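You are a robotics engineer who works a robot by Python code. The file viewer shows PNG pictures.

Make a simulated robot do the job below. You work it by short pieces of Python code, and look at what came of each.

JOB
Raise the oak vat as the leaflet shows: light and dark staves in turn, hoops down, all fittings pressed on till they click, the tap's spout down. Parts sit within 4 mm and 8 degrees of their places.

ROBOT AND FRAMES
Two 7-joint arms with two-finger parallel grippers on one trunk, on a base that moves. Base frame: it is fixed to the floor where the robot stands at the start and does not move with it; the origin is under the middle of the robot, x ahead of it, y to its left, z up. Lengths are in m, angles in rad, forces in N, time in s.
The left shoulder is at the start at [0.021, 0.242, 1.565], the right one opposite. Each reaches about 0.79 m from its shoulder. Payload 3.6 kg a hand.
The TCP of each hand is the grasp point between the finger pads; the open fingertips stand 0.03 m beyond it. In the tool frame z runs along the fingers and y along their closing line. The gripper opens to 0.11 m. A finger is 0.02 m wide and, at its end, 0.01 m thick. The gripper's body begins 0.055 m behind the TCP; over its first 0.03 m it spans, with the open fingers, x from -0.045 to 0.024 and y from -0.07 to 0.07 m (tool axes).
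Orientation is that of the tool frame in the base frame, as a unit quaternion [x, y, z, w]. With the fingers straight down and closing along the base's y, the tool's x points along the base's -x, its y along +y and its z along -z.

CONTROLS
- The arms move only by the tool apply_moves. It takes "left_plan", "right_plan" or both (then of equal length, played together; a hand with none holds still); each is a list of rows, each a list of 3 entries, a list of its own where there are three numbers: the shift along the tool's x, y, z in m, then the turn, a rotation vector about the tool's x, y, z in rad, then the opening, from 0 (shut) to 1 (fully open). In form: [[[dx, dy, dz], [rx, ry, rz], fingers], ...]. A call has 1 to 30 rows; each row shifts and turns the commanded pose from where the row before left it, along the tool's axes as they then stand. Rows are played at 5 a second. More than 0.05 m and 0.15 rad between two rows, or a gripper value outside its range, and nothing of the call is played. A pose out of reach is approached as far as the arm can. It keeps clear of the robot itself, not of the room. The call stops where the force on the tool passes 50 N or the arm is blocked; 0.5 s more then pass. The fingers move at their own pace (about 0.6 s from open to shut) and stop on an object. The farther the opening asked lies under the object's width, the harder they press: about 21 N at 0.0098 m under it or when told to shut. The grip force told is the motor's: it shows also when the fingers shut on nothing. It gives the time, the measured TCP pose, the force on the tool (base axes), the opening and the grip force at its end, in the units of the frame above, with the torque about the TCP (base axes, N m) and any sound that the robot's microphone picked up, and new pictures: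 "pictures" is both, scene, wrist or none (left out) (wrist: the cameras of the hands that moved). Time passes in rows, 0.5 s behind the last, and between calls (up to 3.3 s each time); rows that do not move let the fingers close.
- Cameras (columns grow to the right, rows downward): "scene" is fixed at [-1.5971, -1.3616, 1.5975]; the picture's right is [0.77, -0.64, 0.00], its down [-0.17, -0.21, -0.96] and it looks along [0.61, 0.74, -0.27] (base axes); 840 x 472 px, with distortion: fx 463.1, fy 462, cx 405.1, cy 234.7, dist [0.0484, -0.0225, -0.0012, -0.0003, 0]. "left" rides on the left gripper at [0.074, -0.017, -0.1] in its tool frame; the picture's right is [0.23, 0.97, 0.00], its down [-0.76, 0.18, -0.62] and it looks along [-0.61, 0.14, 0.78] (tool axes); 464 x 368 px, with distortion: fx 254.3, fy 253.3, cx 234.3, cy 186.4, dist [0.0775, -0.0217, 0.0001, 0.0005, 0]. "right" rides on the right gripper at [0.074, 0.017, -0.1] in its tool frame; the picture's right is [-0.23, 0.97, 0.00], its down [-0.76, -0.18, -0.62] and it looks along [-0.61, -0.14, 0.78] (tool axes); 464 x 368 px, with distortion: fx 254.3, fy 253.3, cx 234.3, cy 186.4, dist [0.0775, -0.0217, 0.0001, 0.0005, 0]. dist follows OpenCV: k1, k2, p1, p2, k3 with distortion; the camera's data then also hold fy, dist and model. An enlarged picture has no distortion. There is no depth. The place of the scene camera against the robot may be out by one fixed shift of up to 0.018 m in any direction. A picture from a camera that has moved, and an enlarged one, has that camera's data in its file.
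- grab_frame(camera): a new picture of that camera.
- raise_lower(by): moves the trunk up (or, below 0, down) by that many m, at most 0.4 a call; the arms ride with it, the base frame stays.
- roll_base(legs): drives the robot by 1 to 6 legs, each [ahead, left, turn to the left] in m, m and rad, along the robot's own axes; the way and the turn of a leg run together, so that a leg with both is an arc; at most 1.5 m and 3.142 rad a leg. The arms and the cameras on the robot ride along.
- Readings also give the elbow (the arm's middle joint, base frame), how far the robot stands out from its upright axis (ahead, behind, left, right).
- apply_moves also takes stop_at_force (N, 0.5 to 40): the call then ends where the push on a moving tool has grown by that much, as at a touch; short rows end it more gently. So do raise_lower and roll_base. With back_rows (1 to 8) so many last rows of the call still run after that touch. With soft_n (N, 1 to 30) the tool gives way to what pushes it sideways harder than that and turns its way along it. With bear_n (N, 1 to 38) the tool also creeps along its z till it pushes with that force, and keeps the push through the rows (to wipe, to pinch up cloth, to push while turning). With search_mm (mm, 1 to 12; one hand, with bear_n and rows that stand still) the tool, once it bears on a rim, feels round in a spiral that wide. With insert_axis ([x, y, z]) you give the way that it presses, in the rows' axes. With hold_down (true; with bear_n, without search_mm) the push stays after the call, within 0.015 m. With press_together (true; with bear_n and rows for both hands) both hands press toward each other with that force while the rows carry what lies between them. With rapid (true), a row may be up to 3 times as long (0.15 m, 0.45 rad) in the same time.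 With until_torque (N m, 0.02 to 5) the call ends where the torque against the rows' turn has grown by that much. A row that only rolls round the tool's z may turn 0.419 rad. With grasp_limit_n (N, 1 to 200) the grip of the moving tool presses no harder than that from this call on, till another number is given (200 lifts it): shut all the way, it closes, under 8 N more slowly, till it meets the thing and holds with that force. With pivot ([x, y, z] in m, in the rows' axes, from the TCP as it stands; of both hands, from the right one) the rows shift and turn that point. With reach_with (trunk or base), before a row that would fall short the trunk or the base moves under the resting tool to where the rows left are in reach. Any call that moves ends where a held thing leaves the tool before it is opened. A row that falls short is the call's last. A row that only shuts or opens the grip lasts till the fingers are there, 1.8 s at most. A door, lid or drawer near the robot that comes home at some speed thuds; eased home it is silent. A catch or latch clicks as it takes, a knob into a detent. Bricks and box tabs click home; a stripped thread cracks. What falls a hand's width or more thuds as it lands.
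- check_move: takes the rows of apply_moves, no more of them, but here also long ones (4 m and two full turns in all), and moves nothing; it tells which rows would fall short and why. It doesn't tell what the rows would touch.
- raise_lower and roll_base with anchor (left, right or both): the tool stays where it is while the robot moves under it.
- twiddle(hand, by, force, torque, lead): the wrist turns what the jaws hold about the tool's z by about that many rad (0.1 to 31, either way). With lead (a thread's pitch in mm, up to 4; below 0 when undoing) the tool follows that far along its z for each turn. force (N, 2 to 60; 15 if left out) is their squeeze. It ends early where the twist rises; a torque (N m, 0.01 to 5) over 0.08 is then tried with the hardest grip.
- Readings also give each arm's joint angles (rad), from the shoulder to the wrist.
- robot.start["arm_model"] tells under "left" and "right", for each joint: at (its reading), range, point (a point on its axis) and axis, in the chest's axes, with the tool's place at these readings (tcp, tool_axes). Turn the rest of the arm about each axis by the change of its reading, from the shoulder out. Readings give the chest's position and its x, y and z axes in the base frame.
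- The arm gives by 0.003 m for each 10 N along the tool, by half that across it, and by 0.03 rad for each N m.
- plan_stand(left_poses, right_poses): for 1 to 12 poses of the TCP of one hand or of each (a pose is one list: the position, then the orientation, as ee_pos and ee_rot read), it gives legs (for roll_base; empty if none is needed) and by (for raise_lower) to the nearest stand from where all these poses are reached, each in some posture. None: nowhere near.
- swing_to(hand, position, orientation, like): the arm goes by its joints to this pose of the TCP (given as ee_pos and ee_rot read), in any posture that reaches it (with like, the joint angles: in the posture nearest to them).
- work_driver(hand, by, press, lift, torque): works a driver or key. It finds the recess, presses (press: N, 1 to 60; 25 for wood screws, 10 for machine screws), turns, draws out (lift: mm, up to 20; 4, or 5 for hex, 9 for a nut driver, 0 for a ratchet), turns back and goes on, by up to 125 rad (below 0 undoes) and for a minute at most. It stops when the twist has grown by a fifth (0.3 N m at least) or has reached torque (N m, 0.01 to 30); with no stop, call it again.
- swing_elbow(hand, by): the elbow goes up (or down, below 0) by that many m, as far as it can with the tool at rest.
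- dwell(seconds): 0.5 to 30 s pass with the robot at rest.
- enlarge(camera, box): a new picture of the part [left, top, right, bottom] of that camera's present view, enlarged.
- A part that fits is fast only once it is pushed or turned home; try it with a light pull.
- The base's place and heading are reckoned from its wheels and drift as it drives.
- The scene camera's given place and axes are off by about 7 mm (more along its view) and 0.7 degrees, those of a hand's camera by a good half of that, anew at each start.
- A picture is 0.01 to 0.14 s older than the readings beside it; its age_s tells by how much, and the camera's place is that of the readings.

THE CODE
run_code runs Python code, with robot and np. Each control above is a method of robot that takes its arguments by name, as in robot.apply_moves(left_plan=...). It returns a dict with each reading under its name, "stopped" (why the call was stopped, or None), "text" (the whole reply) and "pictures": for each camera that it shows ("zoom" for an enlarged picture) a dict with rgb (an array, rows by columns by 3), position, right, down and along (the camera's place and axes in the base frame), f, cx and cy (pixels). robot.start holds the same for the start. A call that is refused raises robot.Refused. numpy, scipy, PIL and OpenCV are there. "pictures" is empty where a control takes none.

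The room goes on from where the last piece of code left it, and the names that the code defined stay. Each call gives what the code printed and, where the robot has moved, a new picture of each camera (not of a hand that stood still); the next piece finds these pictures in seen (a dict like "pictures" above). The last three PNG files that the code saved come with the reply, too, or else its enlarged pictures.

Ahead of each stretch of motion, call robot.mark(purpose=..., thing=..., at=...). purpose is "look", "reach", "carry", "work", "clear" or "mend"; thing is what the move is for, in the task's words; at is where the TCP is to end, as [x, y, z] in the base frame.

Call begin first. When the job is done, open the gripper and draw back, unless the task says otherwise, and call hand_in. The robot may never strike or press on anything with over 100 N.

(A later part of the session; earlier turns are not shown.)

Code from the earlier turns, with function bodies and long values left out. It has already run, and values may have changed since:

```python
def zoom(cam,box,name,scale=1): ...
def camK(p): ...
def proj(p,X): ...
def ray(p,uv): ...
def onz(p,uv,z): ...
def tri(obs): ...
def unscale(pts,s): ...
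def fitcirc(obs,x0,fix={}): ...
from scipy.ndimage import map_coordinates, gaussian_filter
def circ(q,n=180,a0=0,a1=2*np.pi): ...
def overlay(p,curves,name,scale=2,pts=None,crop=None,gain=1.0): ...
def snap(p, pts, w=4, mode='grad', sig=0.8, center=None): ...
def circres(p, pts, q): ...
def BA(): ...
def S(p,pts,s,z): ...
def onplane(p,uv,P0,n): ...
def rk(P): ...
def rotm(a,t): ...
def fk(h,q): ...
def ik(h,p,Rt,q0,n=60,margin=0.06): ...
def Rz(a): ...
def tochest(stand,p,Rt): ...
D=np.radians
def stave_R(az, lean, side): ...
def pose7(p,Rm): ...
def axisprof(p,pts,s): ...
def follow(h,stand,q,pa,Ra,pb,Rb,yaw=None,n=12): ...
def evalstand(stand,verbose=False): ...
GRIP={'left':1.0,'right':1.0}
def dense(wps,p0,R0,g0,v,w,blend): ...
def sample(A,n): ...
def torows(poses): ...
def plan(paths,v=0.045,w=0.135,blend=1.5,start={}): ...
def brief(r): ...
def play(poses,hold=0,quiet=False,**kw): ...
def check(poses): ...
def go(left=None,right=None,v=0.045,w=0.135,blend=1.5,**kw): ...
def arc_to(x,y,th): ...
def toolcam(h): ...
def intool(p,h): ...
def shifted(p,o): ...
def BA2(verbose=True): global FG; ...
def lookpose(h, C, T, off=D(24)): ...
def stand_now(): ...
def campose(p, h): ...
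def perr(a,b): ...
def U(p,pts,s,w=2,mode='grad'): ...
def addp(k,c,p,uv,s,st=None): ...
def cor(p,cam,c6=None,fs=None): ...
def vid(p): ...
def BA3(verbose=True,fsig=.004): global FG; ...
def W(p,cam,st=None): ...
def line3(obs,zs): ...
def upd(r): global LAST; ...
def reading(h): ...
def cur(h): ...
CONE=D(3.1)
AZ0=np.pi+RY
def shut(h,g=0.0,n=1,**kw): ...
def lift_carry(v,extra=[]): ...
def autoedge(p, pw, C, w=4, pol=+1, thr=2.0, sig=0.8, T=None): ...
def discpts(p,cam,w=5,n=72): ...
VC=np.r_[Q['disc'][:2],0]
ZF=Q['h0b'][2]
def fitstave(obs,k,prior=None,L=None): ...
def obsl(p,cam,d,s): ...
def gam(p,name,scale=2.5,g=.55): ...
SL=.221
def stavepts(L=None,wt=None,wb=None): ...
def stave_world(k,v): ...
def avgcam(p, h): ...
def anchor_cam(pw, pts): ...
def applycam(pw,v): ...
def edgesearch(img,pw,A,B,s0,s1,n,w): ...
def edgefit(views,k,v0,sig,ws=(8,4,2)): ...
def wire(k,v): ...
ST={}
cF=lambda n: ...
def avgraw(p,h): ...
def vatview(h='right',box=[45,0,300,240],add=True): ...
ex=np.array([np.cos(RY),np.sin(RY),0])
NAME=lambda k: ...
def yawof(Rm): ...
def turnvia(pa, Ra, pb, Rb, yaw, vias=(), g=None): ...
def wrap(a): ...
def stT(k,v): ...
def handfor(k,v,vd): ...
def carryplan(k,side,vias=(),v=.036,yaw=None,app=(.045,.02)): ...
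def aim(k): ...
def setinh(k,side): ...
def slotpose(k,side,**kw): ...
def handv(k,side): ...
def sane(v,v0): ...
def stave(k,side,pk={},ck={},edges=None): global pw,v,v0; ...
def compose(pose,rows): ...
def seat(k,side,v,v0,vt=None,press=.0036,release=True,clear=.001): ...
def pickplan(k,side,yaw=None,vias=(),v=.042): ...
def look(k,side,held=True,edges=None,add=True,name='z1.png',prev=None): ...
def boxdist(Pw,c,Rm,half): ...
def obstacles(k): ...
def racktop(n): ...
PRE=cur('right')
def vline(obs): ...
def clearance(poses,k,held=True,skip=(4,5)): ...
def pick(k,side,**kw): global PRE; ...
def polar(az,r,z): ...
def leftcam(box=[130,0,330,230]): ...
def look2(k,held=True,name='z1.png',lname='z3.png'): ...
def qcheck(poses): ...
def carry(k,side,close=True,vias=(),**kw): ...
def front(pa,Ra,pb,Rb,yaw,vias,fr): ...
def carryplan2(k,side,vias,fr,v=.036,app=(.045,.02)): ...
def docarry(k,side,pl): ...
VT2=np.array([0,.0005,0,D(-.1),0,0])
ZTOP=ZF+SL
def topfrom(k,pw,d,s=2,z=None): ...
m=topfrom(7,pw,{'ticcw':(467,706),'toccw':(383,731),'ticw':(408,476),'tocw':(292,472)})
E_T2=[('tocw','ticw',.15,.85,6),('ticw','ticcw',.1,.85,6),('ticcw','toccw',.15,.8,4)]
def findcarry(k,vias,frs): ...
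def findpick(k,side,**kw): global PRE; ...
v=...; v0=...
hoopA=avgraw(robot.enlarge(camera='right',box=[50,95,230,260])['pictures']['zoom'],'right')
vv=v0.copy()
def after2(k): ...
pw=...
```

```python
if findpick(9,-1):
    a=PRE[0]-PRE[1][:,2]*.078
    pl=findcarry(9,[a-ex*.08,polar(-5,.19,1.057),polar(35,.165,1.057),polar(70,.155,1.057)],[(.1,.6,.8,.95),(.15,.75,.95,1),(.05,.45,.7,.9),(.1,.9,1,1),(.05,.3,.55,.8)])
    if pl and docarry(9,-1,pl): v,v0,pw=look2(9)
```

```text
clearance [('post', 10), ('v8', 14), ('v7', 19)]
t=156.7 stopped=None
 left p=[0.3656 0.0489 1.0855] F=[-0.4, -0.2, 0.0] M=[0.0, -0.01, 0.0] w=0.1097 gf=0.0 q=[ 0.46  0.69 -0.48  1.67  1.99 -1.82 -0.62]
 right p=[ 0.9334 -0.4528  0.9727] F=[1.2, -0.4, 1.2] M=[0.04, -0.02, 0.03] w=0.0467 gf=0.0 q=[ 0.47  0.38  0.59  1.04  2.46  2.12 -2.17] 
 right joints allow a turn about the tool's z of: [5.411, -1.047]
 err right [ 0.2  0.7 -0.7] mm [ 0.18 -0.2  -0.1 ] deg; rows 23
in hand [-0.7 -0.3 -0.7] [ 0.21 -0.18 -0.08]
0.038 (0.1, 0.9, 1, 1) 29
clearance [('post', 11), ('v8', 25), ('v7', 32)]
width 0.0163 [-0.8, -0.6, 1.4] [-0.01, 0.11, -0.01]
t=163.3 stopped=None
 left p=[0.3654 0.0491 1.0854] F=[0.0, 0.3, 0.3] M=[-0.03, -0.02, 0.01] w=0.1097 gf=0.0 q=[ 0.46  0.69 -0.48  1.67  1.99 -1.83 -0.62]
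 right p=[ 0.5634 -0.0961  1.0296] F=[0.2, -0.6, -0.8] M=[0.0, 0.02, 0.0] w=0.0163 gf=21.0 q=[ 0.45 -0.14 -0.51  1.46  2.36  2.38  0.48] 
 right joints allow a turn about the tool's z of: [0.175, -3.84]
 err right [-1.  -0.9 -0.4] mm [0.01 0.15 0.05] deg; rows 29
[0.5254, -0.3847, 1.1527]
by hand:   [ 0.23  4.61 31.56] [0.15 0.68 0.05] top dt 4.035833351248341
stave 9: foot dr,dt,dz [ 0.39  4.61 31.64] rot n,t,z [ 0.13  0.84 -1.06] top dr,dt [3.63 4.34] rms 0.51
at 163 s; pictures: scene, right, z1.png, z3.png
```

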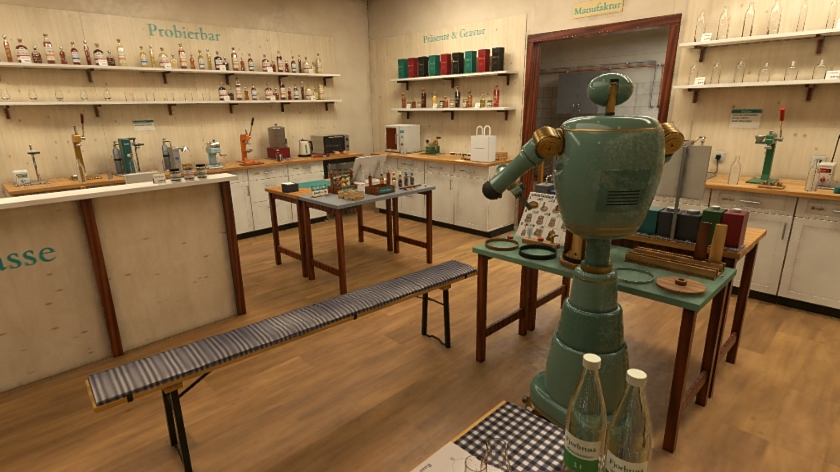

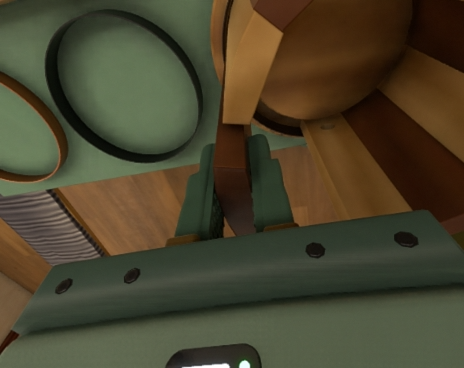

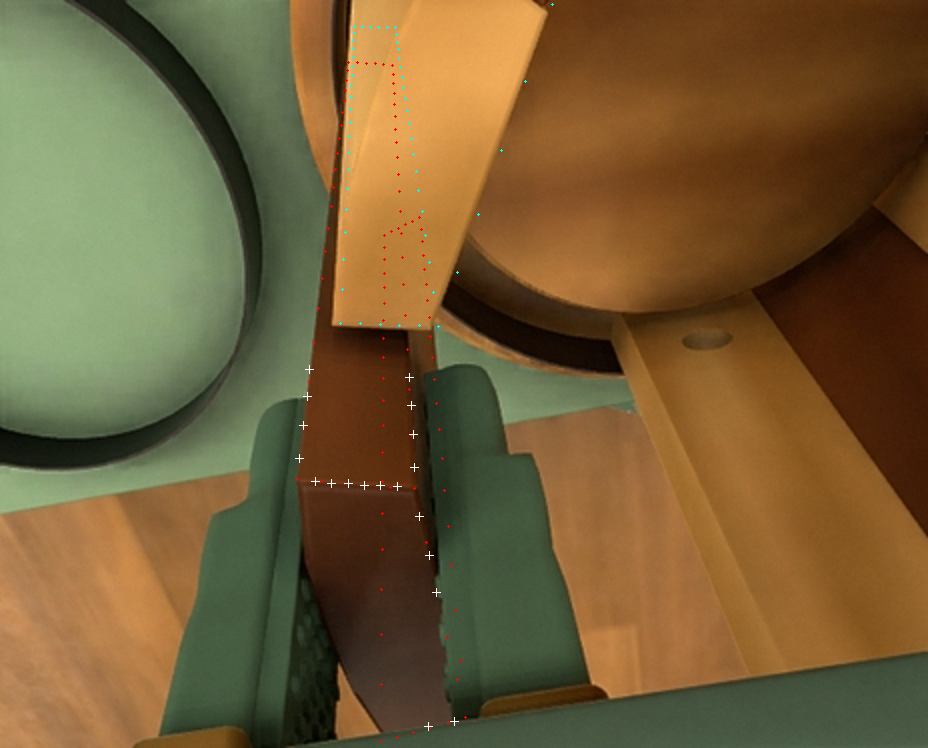

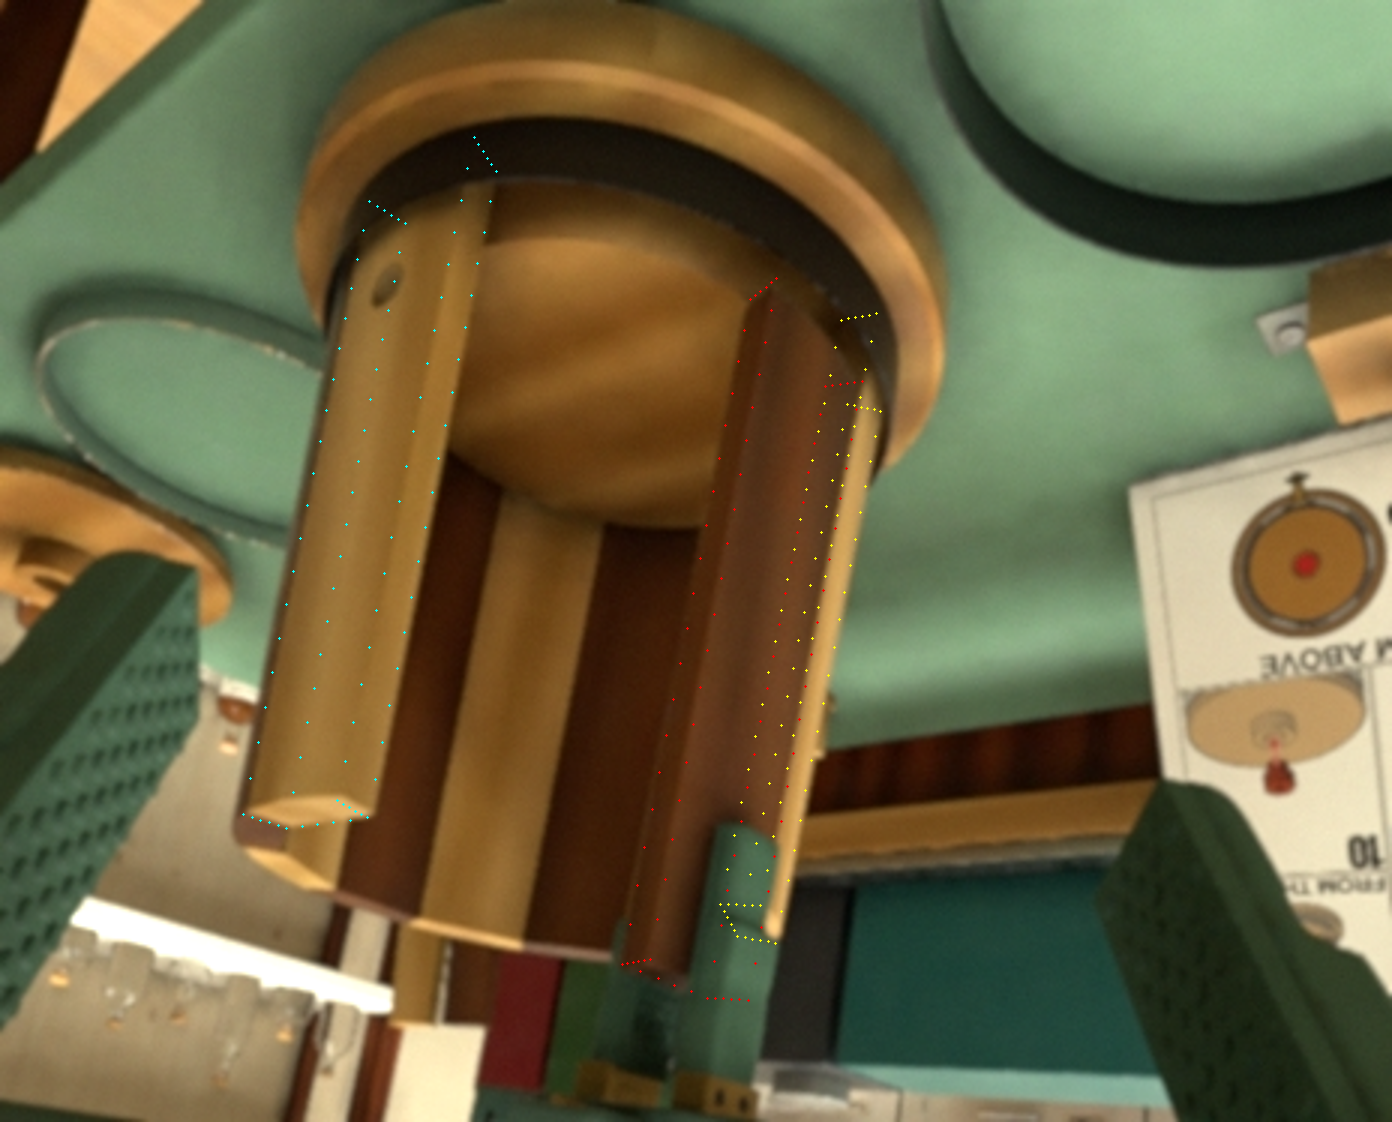

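```python
hoopB=avgraw(robot.enlarge(camera='right',box=[0,0,235,190])['pictures']['zoom'],'right'); gam(hoopB,'z4.png',2.5,.8)
vv=v0.copy(); vv[1]=(v[1]+v0[1])/2
if seat(9,-1,vv,v0,vt=np.array([0,.0002,0,D(-.12),0,0])):
    ST[9],pw=after2(9); overlay(leftcam(),[wire(9,ST[9]),wire(0,ST[0])],'z3.png',3,gain=1.5)
```

```text
aim 0.2 -0.12
touch at dz -0.8 mm [-0.8, 0.3, -1.6] [0.11, 0.06, 0.01] stopped in row 8 (right hand): the force now [-0.6  0.3 -0.8] [-0.07  0.38  0.13]
pressed 0 [-0.1, 1.4, 2.7] [0.34, 0.03, -0.02]
after release, against command (array([-0.7, -0.8, -1.9]), array([ 0.4 ,  0.05, -0.11]))
stave 9: foot dr,dt,dz [-0.52 -0.65 -0.04] rot n,t,z [-0.01 -0.13 -1.21] top dr,dt [-1.02 -0.35] rms 0.32
at 168 s; pictures: scene, right, z4.png, z1.png, z3.png
```

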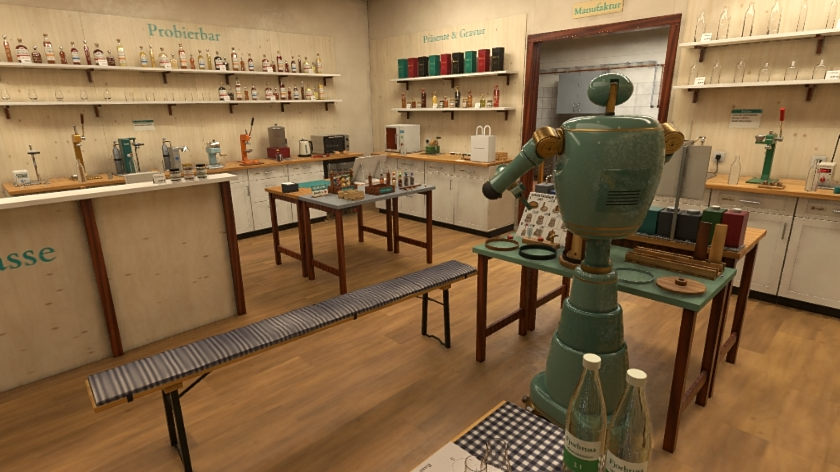

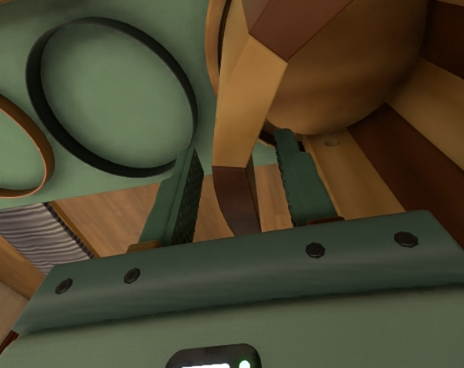

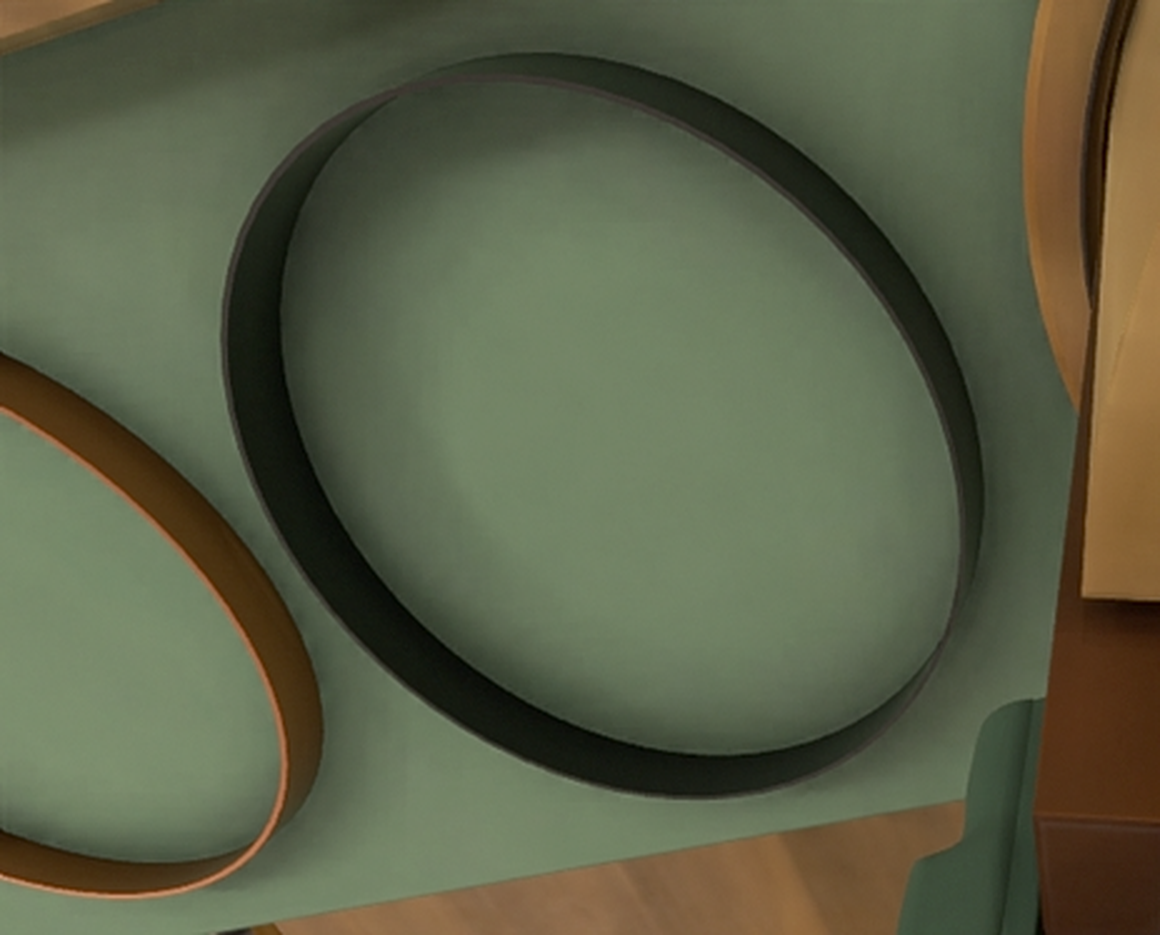

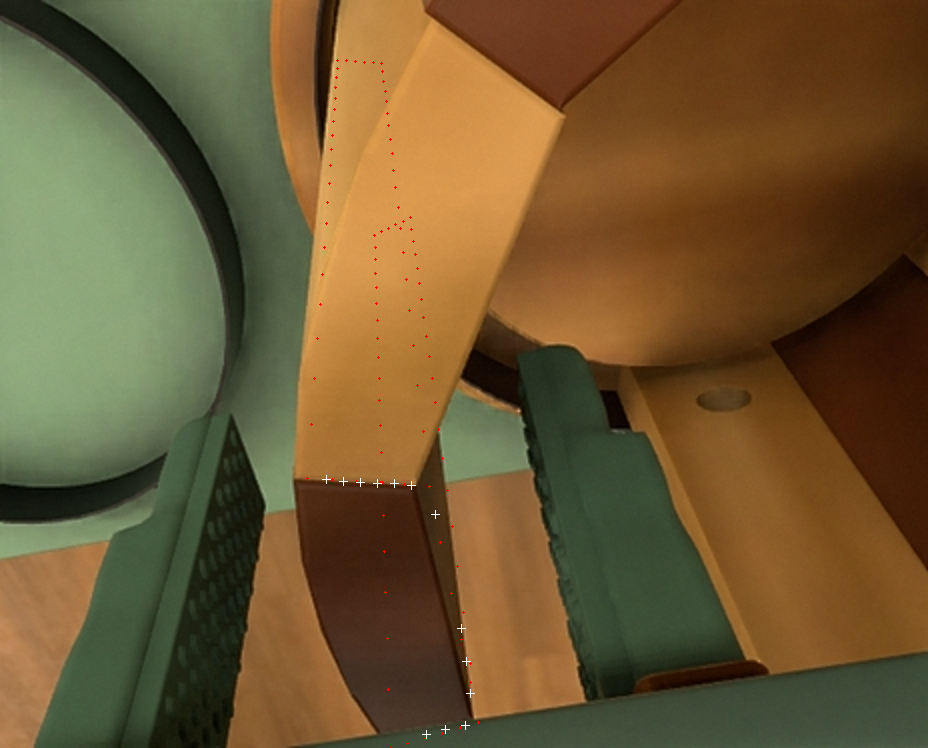

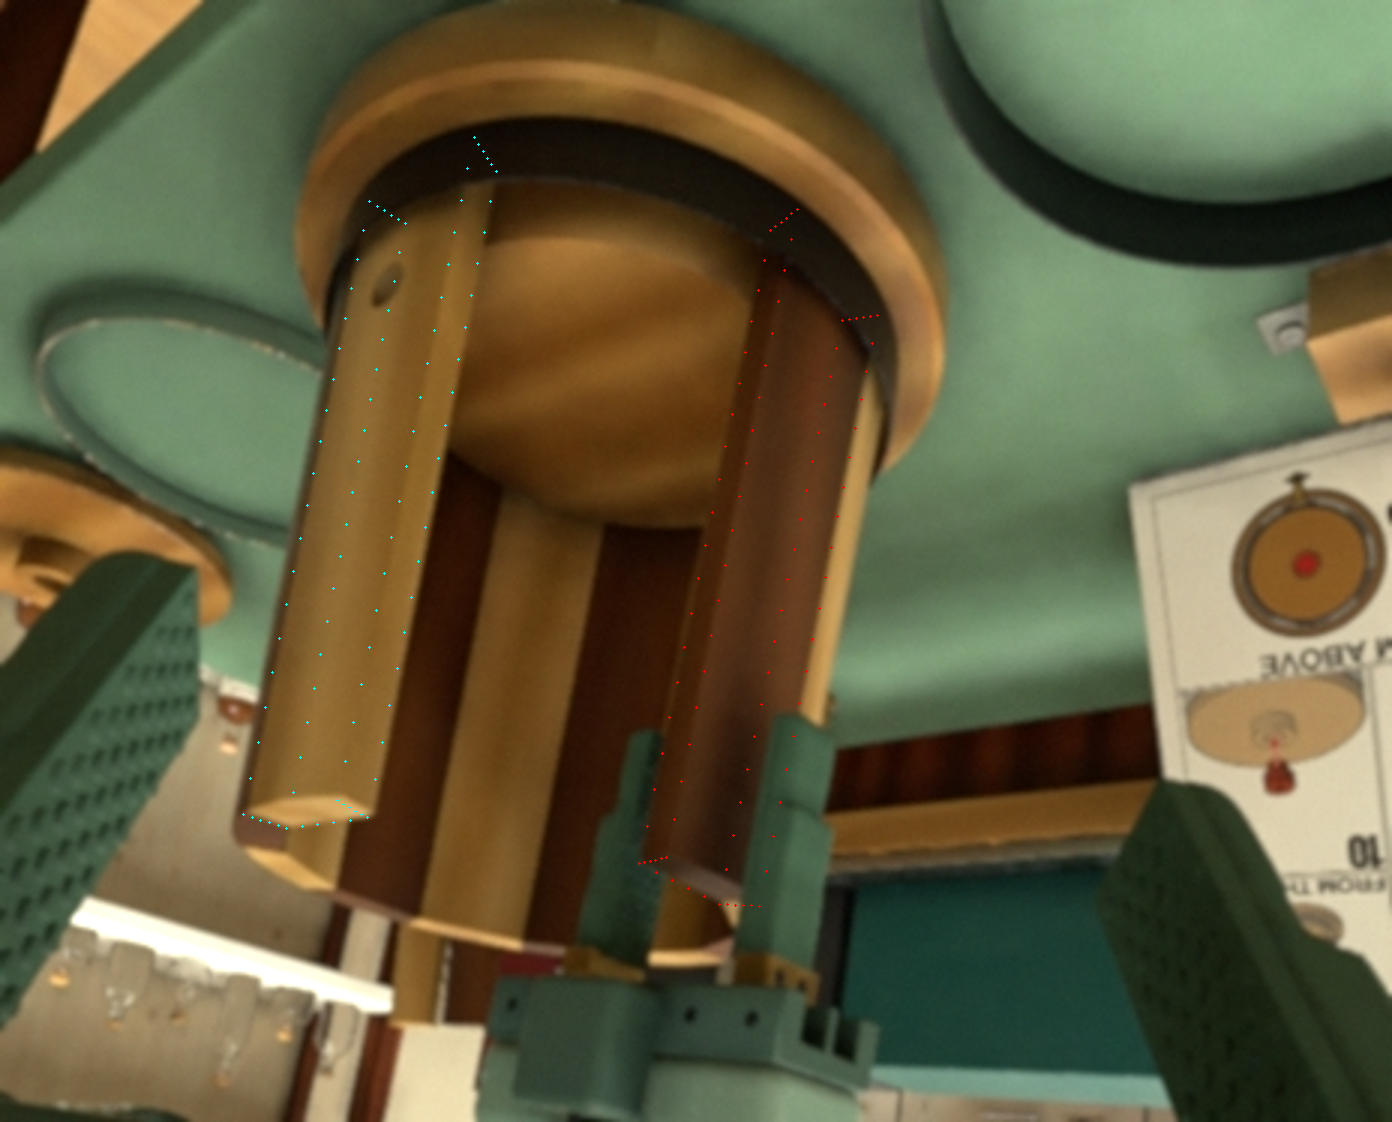

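```python
ST[9]=np.array([-.0006,-.0002,0,0,D(.2),0])
def findcarry(k,vias,frs,**kw):
    for vv in(.038,.034,.03):
        for fr in frs:
            pl=carryplan2(k,-1,vias,fr,v=vv,**kw); t=qcheck(pl)
            if 'every row' in t: print(vv,fr,len(pl['right'])); return pl if clearance(pl['right'],k,skip=(2,5))>.004 else None
    print(t)
if findpick(10,-1):
    a=PRE[0]-PRE[1][:,2]*.078
    pl=findcarry(10,[a-ex*.07,polar(-5,.19,1.057),polar(35,.16,1.057),polar(70,.15,1.057),polar(102,.145,1.057)],[(.1,.9,1,1,1),(.1,.6,.8,.95,1),(.15,1,1,1,1),(.05,.45,.7,.9,1),(.05,.3,.55,.8,.95),(.1,1.2,1.3,1.2,1.1)],app=(.038,.004))
    if pl and docarry(10,-1,pl): v,v0,pw=look2(10)
```

```text
clearance [('v9', 13), ('v8', 17), ('v5', 23)]
t=173.4 stopped=None
 left p=[0.3656 0.0488 1.0856] F=[-0.5, 0.0, -0.6] M=[0.02, -0.03, 0.0] w=0.1097 gf=0.2 q=[ 0.46  0.69 -0.48  1.67  2.   -1.83 -0.62]
 right p=[ 0.9445 -0.6475  0.9689] F=[0.1, 0.4, -0.3] M=[0.03, 0.0, 0.0] w=0.0458 gf=0.1 q=[ 0.31  0.61  0.93  0.9   2.55  2.02 -2.48] 
 right joints allow a turn about the tool's z of: [5.76, -0.698]
 err right [-1.6 -2.9 -5.1] mm [ 0.43  0.01 -0.33] deg; rows 23
in hand [ 2.8  1.3 -5.2] [ 0.02 -0.45 -0.29]
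0.038 (0.1, 0.9, 1, 1, 1) 33
clearance [('B5', 11), ('v9', 20), ('v8', 21)]
width 0.0164 [-0.8, 0.4, 1.5] [-0.04, 0.05, 0.01]
t=182.1 stopped=None
 left p=[0.3655 0.0491 1.0854] F=[0.7, 0.8, 0.7] M=[0.01, -0.02, -0.04] w=0.1097 gf=0.1 q=[ 0.46  0.69 -0.48  1.67  1.99 -1.82 -0.62]
 right p=[ 0.518  -0.1133  1.025 ] F=[-0.4, 0.4, -0.4] M=[-0.01, 0.03, 0.03] w=0.0164 gf=20.8 q=[ 0.39 -0.12 -0.63  1.56  2.37  2.42  0.05] 
 right joints allow a turn about the tool's z of: [0.0, -3.491]
 err right [-1.  -0.3 -0.7] mm [-0.2  -0.11  0.48] deg; rows 33
[0.5152, -0.4009, 1.1414]
by hand:   [ 0.54  4.14 31.27] [0.02 0.93 0.48] top dt 4.08543008957944
stave 10: foot dr,dt,dz [ 1.29  4.1  31.32] rot n,t,z [-0.02  1.02 -2.91] top dr,dt [5.22 4.79] rms 0.51
at 182 s; pictures: scene, right, z1.png, z3.png
```

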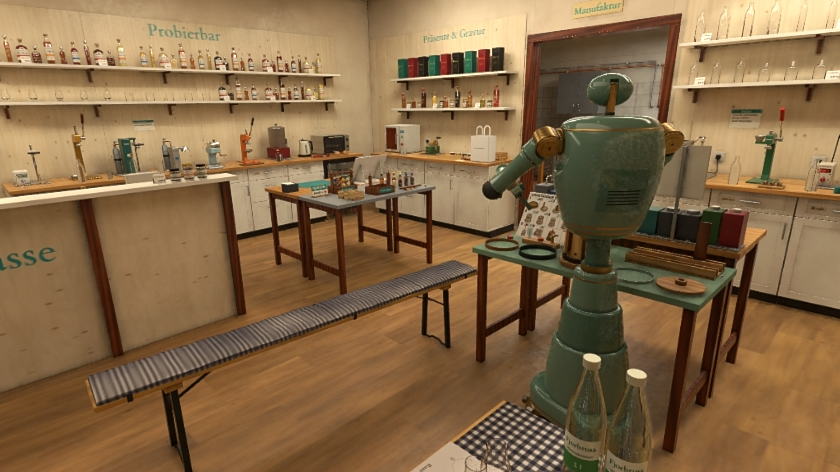

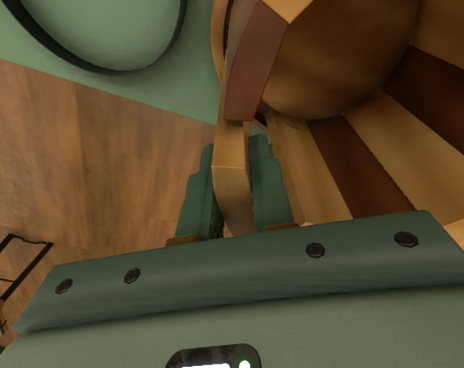

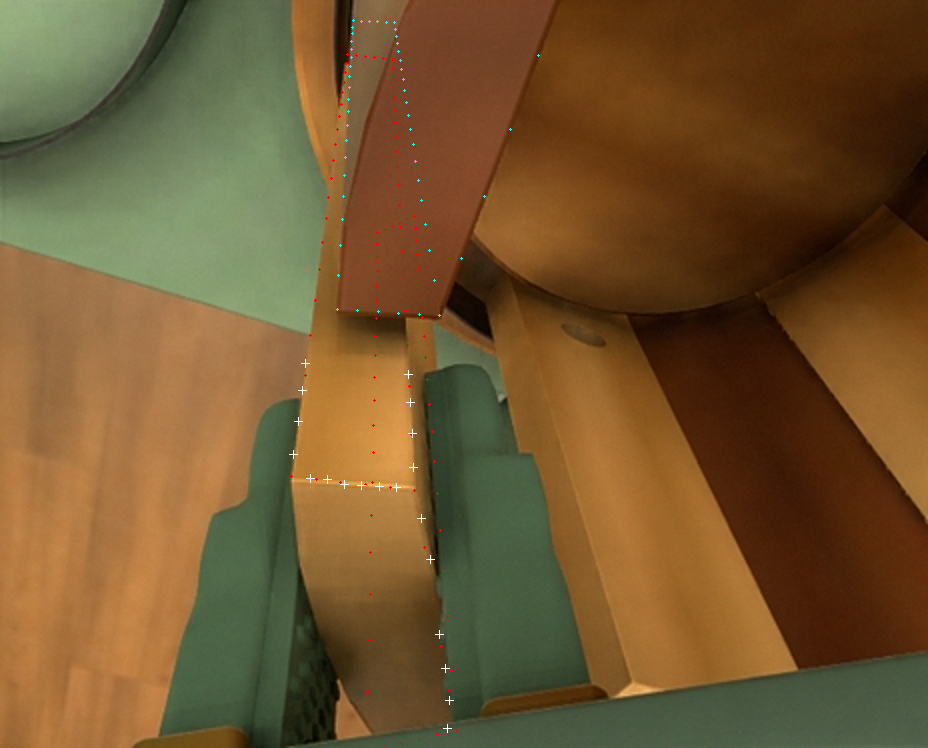

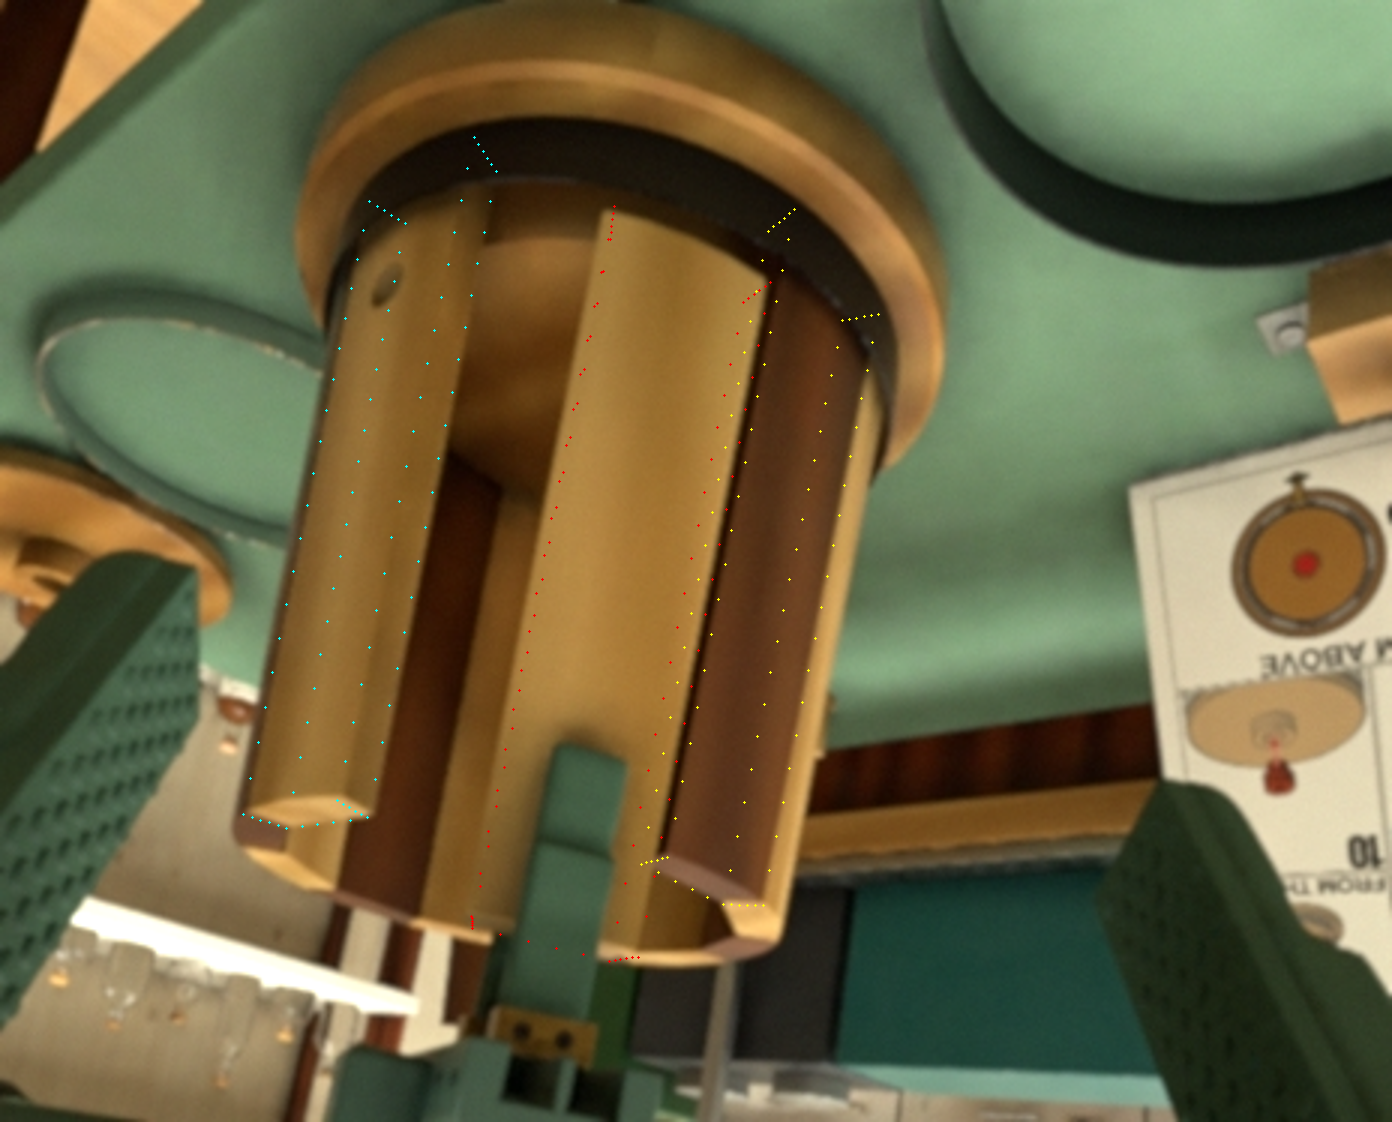

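```python
vv=v0.copy(); vv[1]=.0045
if seat(10,-1,vv,v0,vt=np.array([0,-.0003,0,D(-.2),0,0])):
    ST[10],pw=after2(10); lw=leftcam([150,10,290,170]); overlay(lw,[wire(10,np.array([-.0006,0,0,0,0,0])),wire(0,ST[0])],'z3.png',3,gain=1.5)
```

```text
aim -0.3 -0.2
touch at dz -0.7 mm [0.3, -1.3, -0.5] [0.01, 0.0, 0.0] stopped in row 8 (right hand): the force now [-0.  -0.2 -0.7] [-0.06  0.15 -0.14]
pressed 0 [-0.2, 1.0, 0.1] [0.1, 0.11, -0.01]
after release, against command (array([-0.4,  0.2,  1.1]), array([ 0.28,  0.03, -0.01]))
stave 10: foot dr,dt,dz [-0.56  0.3  -0.02] rot n,t,z [-0.01 -0.04  0.81] top dr,dt [-0.7   0.16] rms 0.31
at 186 s; pictures: scene, right, z1.png, z3.png
```

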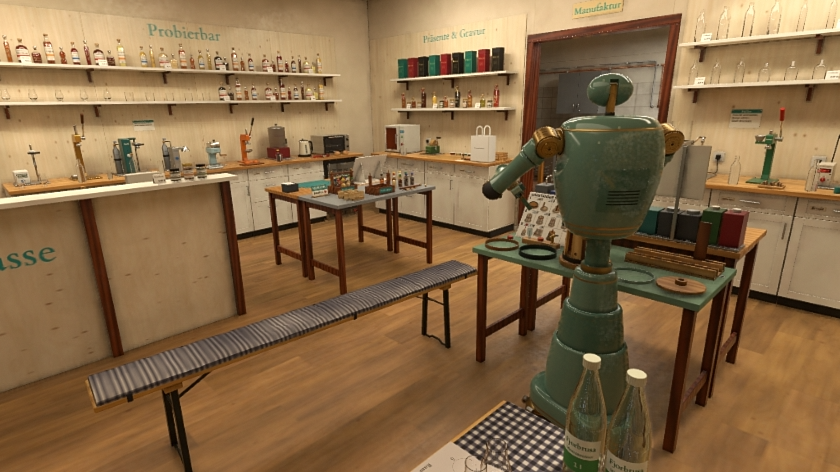

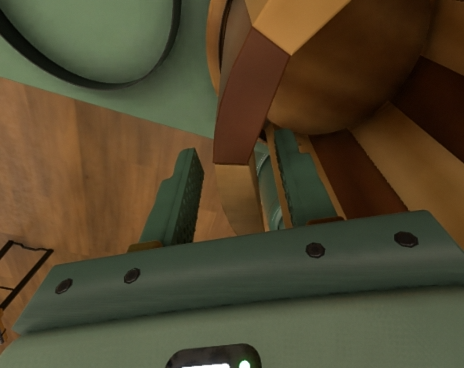

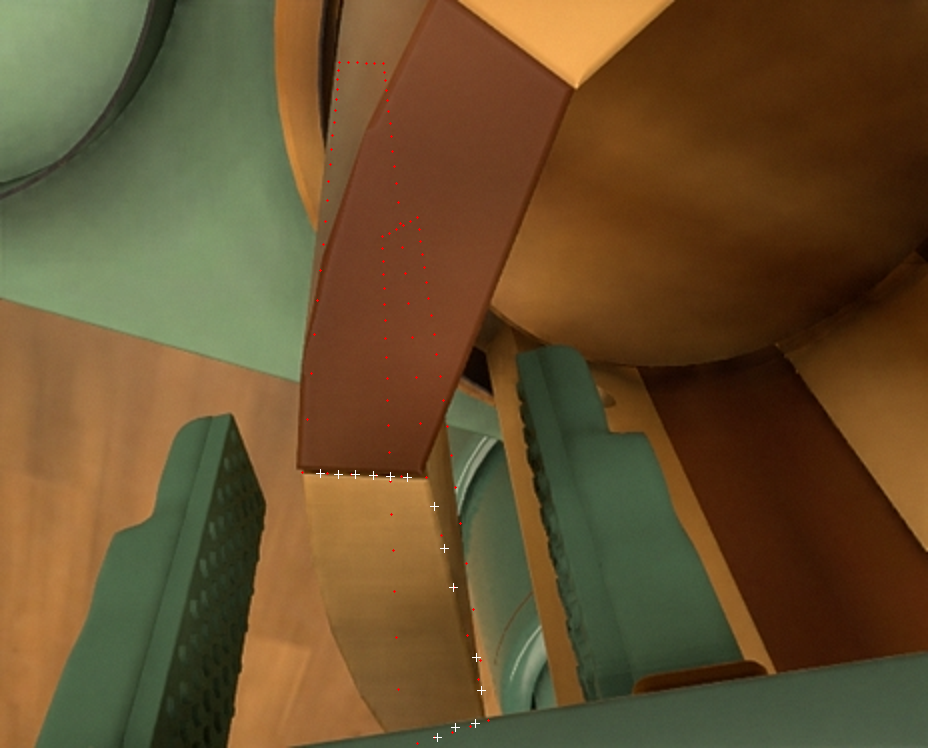

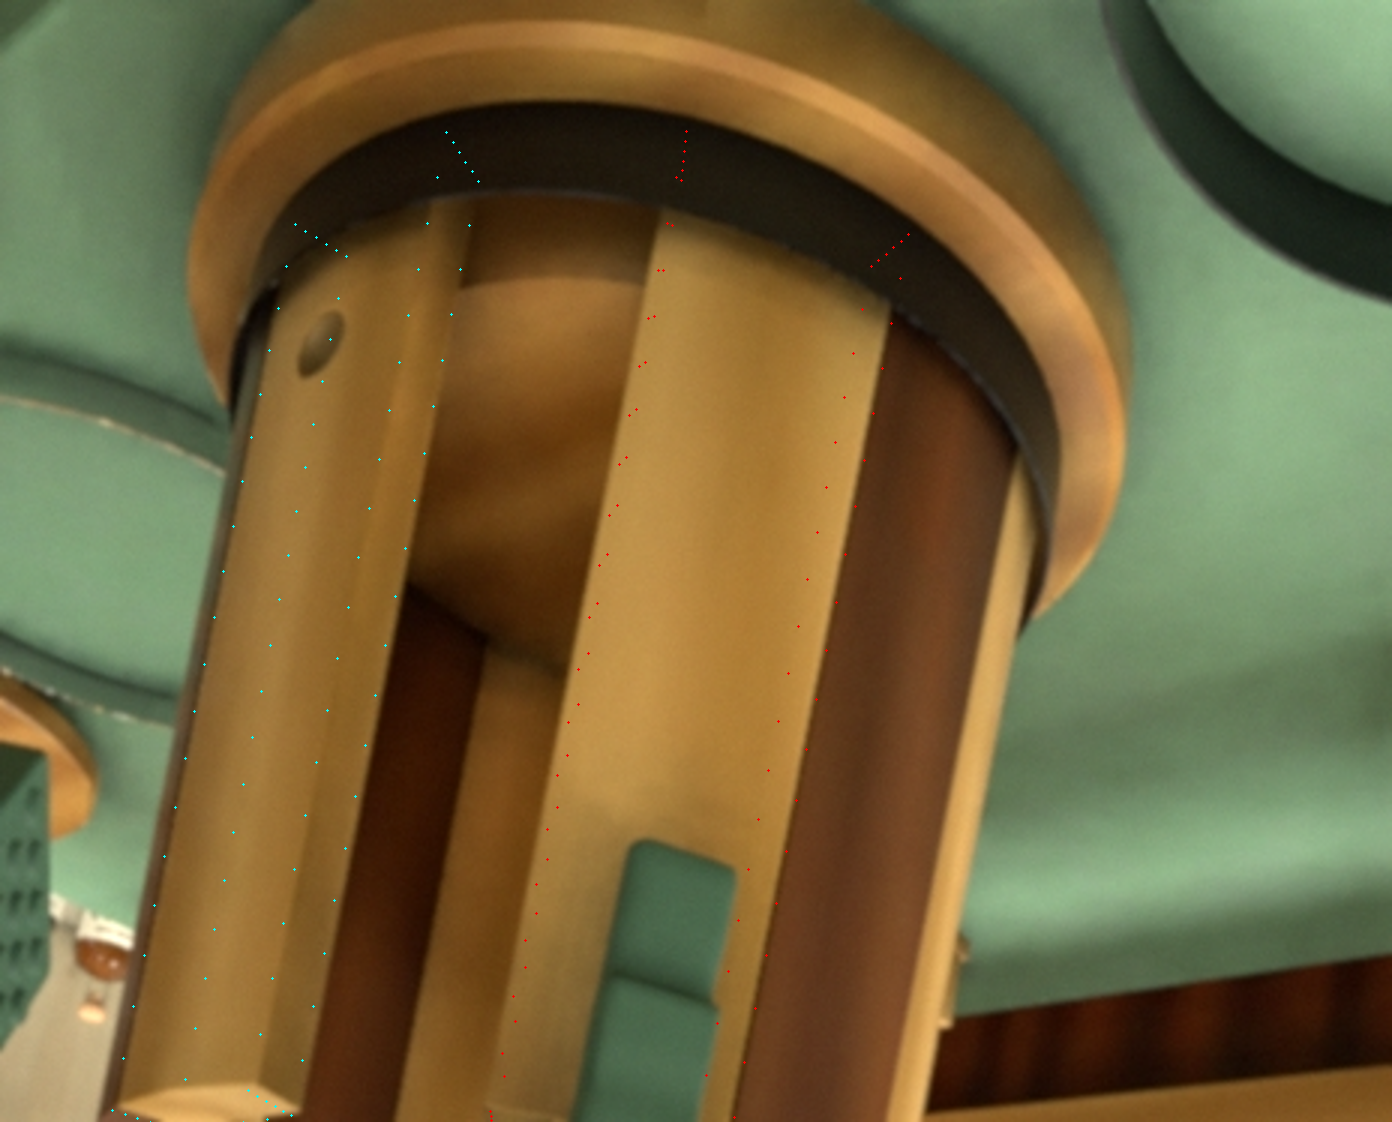

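```python
def oncyl(p,uv,rfun):
    c,d=ray(p,uv); out=[]
    for e in d:
        r=.1
        for _ in range(4):
            o=c[:2]-VC[:2]; A=e[:2]@e[:2]; B=o@e[:2]; t=(-B-np.sqrt(B*B-A*(o@o-r*r)))/A; X=c+t*e; r=rfun(X[2])
        out.append((np.degrees(np.arctan2(X[1]-VC[1],X[0]-VC[0]))%360,X[2]))
    return np.array(out)
rout=lambda z:.1037-(z-ZF)*.0535
img=gaussian_filter(np.asarray(lw['rgb']).astype(float),(.8,.8,0))
def edgeaz(k,nm,w=6):
    Pp=stave_world(k,np.array([-.0006,.0008,0,0,0,0])); pts=edgesearch(img,lw,Pp['fo'+nm],Pp['to'+nm],.16,.97,16,w); a=oncyl(lw,pts,rout)
    c=np.polyfit(a[:,1]-ZF,a[:,0],1); res=a[:,0]-np.polyval(c,a[:,1]-ZF); kp=np.abs(res)<max(.1,1.5*np.median(np.abs(res))*1.5); c=np.polyfit(a[kp,1]-ZF,a[kp,0],1)
    nom=np.degrees(AZ0)+30*k+(15 if nm=='ccw' else -15); print(k,nm,'foot %.2f top %.2f deg from nominal; n=%d'%((c[1]-nom+180)%360-180,(np.polyval(c,SL)-nom+180)%360-180,kp.sum()),np.round(a[:,0]-nom%360,1))
edgeaz(9,'cw');edgeaz(10,'cw');edgeaz(10,'ccw');edgeaz(0,'cw',3);edgeaz(0,'ccw')
lz=leftcam([175,15,235,60]); gam(lz,'z1.png',2.5,.7)
```

```text
9 cw foot 0.41 top -0.25 deg from nominal; n=13 [ 0.3  0.3  0.3  0.1  0.1 -0.  -0.  -0.  -0.  -0.   0.   0.  -0.2 -0.2]
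10 cw foot 0.60 top 0.66 deg from nominal; n=15 [0.6 0.6 0.6 0.6 0.6 0.6 0.6 0.6 0.6 0.6 0.6 0.6 0.6 0.6 0.7]
10 ccw foot 1.11 top 0.94 deg from nominal; n=16 [1.1 1.  1.  1.1 1.  1.1 1.1 1.1 1.  1.  1.  1.  1.  0.9 0.9 0.9]
0 cw foot 0.44 top 0.40 deg from nominal; n=13 [ 0.6  0.3  0.4  0.3  0.2  0.3 -0.1  1.1  0.6  0.6  0.4  0.5  0.4  0.4  0.3]
code62:7: RuntimeWarning: invalid value encountered in sqrt
  o=c[:2]-VC[:2]; A=e[:2]@e[:2]; B=o@e[:2]; t=(-B-np.sqrt(B*B-A*(o@o-r*r)))/A; X=c+t*e; r=rfun(X[2])
Traceback (most recent call last):
  File "code62", line 16, in <module>
    edgeaz(9,'cw');edgeaz(10,'cw');edgeaz(10,'ccw');edgeaz(0,'cw',3);edgeaz(0,'ccw')
                                                                     ~~~~~~^^^^^^^^^
  File "code62", line 14, in edgeaz
    c=np.polyfit(a[:,1]-ZF,a[:,0],1); res=a[:,0]-np.polyval(c,a[:,1]-ZF); kp=np.abs(res)<max(.1,1.5*np.median(np.abs(res))*1.5); c=np.polyfit(a[kp,1]-ZF,a[kp,0],1)
numpy.linalg.LinAlgError: SVD did not converge in Linear Least Squares
at 186 s; pictures: none, as the robot has not moved
```

```python
def carryplan3(k,vias,fr,v=.036):
    x,Rm=PRE; a=x-Rm[:,2]*.078; ln=CONE-D(.7); side=-1
    ph,Rh=slotpose(k,side,dz=.033,dr=.014,dt=.001,lean=ln); pm,_=slotpose(k,side,dz=.052,dr=.022,dt=.001,lean=ln); pa,_=slotpose(k,side,dz=.06,dr=.045,dt=-.002,lean=ln)
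    yaw=wrap(yawof(Rh)-yawof(Rm)); GRIP['right']=0
    pl=plan({'right':[(a,Rm,0)]+front(a,Rm,pa,Rh,yaw,vias,fr)+[(pm,Rh,0)]},v=v,start={'right':PRE})
    pl['right']+=[(pm+(ph-pm)*s,Rh,0.) for s in(.4,.75,1)]; GRIP['right']=.42
    return pl
pl=None
if findpick(11,-1):
    a=PRE[0]-PRE[1][:,2]*.078
    vias=[a-ex*.05,polar(-5,.19,1.057),polar(35,.16,1.057),polar(70,.15,1.057),polar(102,.145,1.057),polar(132,.142,1.057)]
    for vv_,fr in[(v_,f) for v_ in(.038,.034,.03) for f in[(.1,.9,1,1,1,1),(.1,.6,.8,.9,1,1),(.1,1.5,1.8,1.6,1.3,1.1),(.05,.3,.5,.7,.9,1)]]:
        p_=carryplan3(11,vias,fr,vv_); t=qcheck(p_)
        if 'every row' in t: pl=p_; print(vv_,fr,len(pl['right'])); break
    else: print(t)
    if pl and clearance(pl['right'],11,skip=(2,5))>.004 and docarry(11,-1,pl):
        v,v0,pw=look2(11); lw=leftcam([150,10,290,170]); overlay(lw,[wire(11,v0)],'z3.png',3,gain=1.5)
```

```text
clearance [('v10', 14), ('v9', 18), ('v4', 23)]
t=191.2 stopped=None
 left p=[0.3656 0.0489 1.0855] F=[0.8, -0.2, 0.6] M=[0.02, 0.01, 0.03] w=0.1097 gf=0.0 q=[ 0.46  0.69 -0.48  1.67  2.   -1.83 -0.62]
 right p=[ 0.9413 -0.5825  0.9728] F=[-0.2, 0.4, 0.0] M=[0.05, 0.01, 0.0] w=0.0458 gf=0.0 q=[ 0.32  0.52  0.8   1.03  2.53  2.12 -2.39] 
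 right joints allow a turn about the tool's z of: [5.585, -0.698]
 err right [-1.  -1.5 -0.9] mm [ 0.29  0.06 -0.26] deg; rows 23
in hand [ 1.4  1.  -1. ] [-0.04 -0.32 -0.23]
0.038 (0.1, 0.9, 1, 1, 1, 1) 32
clearance [('v9', 13), ('v8', 14), ('v10', 18)]
width 0.0163 [0.6, 1.1, 0.3] [0.04, 0.01, -0.01]
t=199.7 stopped=None
 left p=[0.3654 0.049  1.0855] F=[1.0, -0.4, 0.8] M=[-0.02, 0.01, 0.01] w=0.1097 gf=0.0 q=[ 0.46  0.69 -0.48  1.67  1.99 -1.83 -0.62]
 right p=[ 0.479  -0.141   1.0295] F=[0.2, 0.2, 0.8] M=[0.02, 0.0, -0.02] w=0.0163 gf=21.0 q=[ 0.35 -0.05 -0.77  1.7   2.38  2.53 -0.39] 
 right joints allow a turn about the tool's z of: [0.349, -2.967]
 err right [-1.1 -0.8 -1.5] mm [-0.1   0.09  0.07] deg; rows 32
[0.5201, -0.4205, 1.1338]
by hand:   [14.7   2.68 31.52] [0.13 0.67 0.07] top dt 2.185327402557793
stave 11: foot dr,dt,dz [15.14  2.56 32.04] rot n,t,z [ 0.14  0.83 -2.59] top dr,dt [18.33  2.58] rms 0.65
at 200 s; pictures: scene, right, z1.png, z3.png
```

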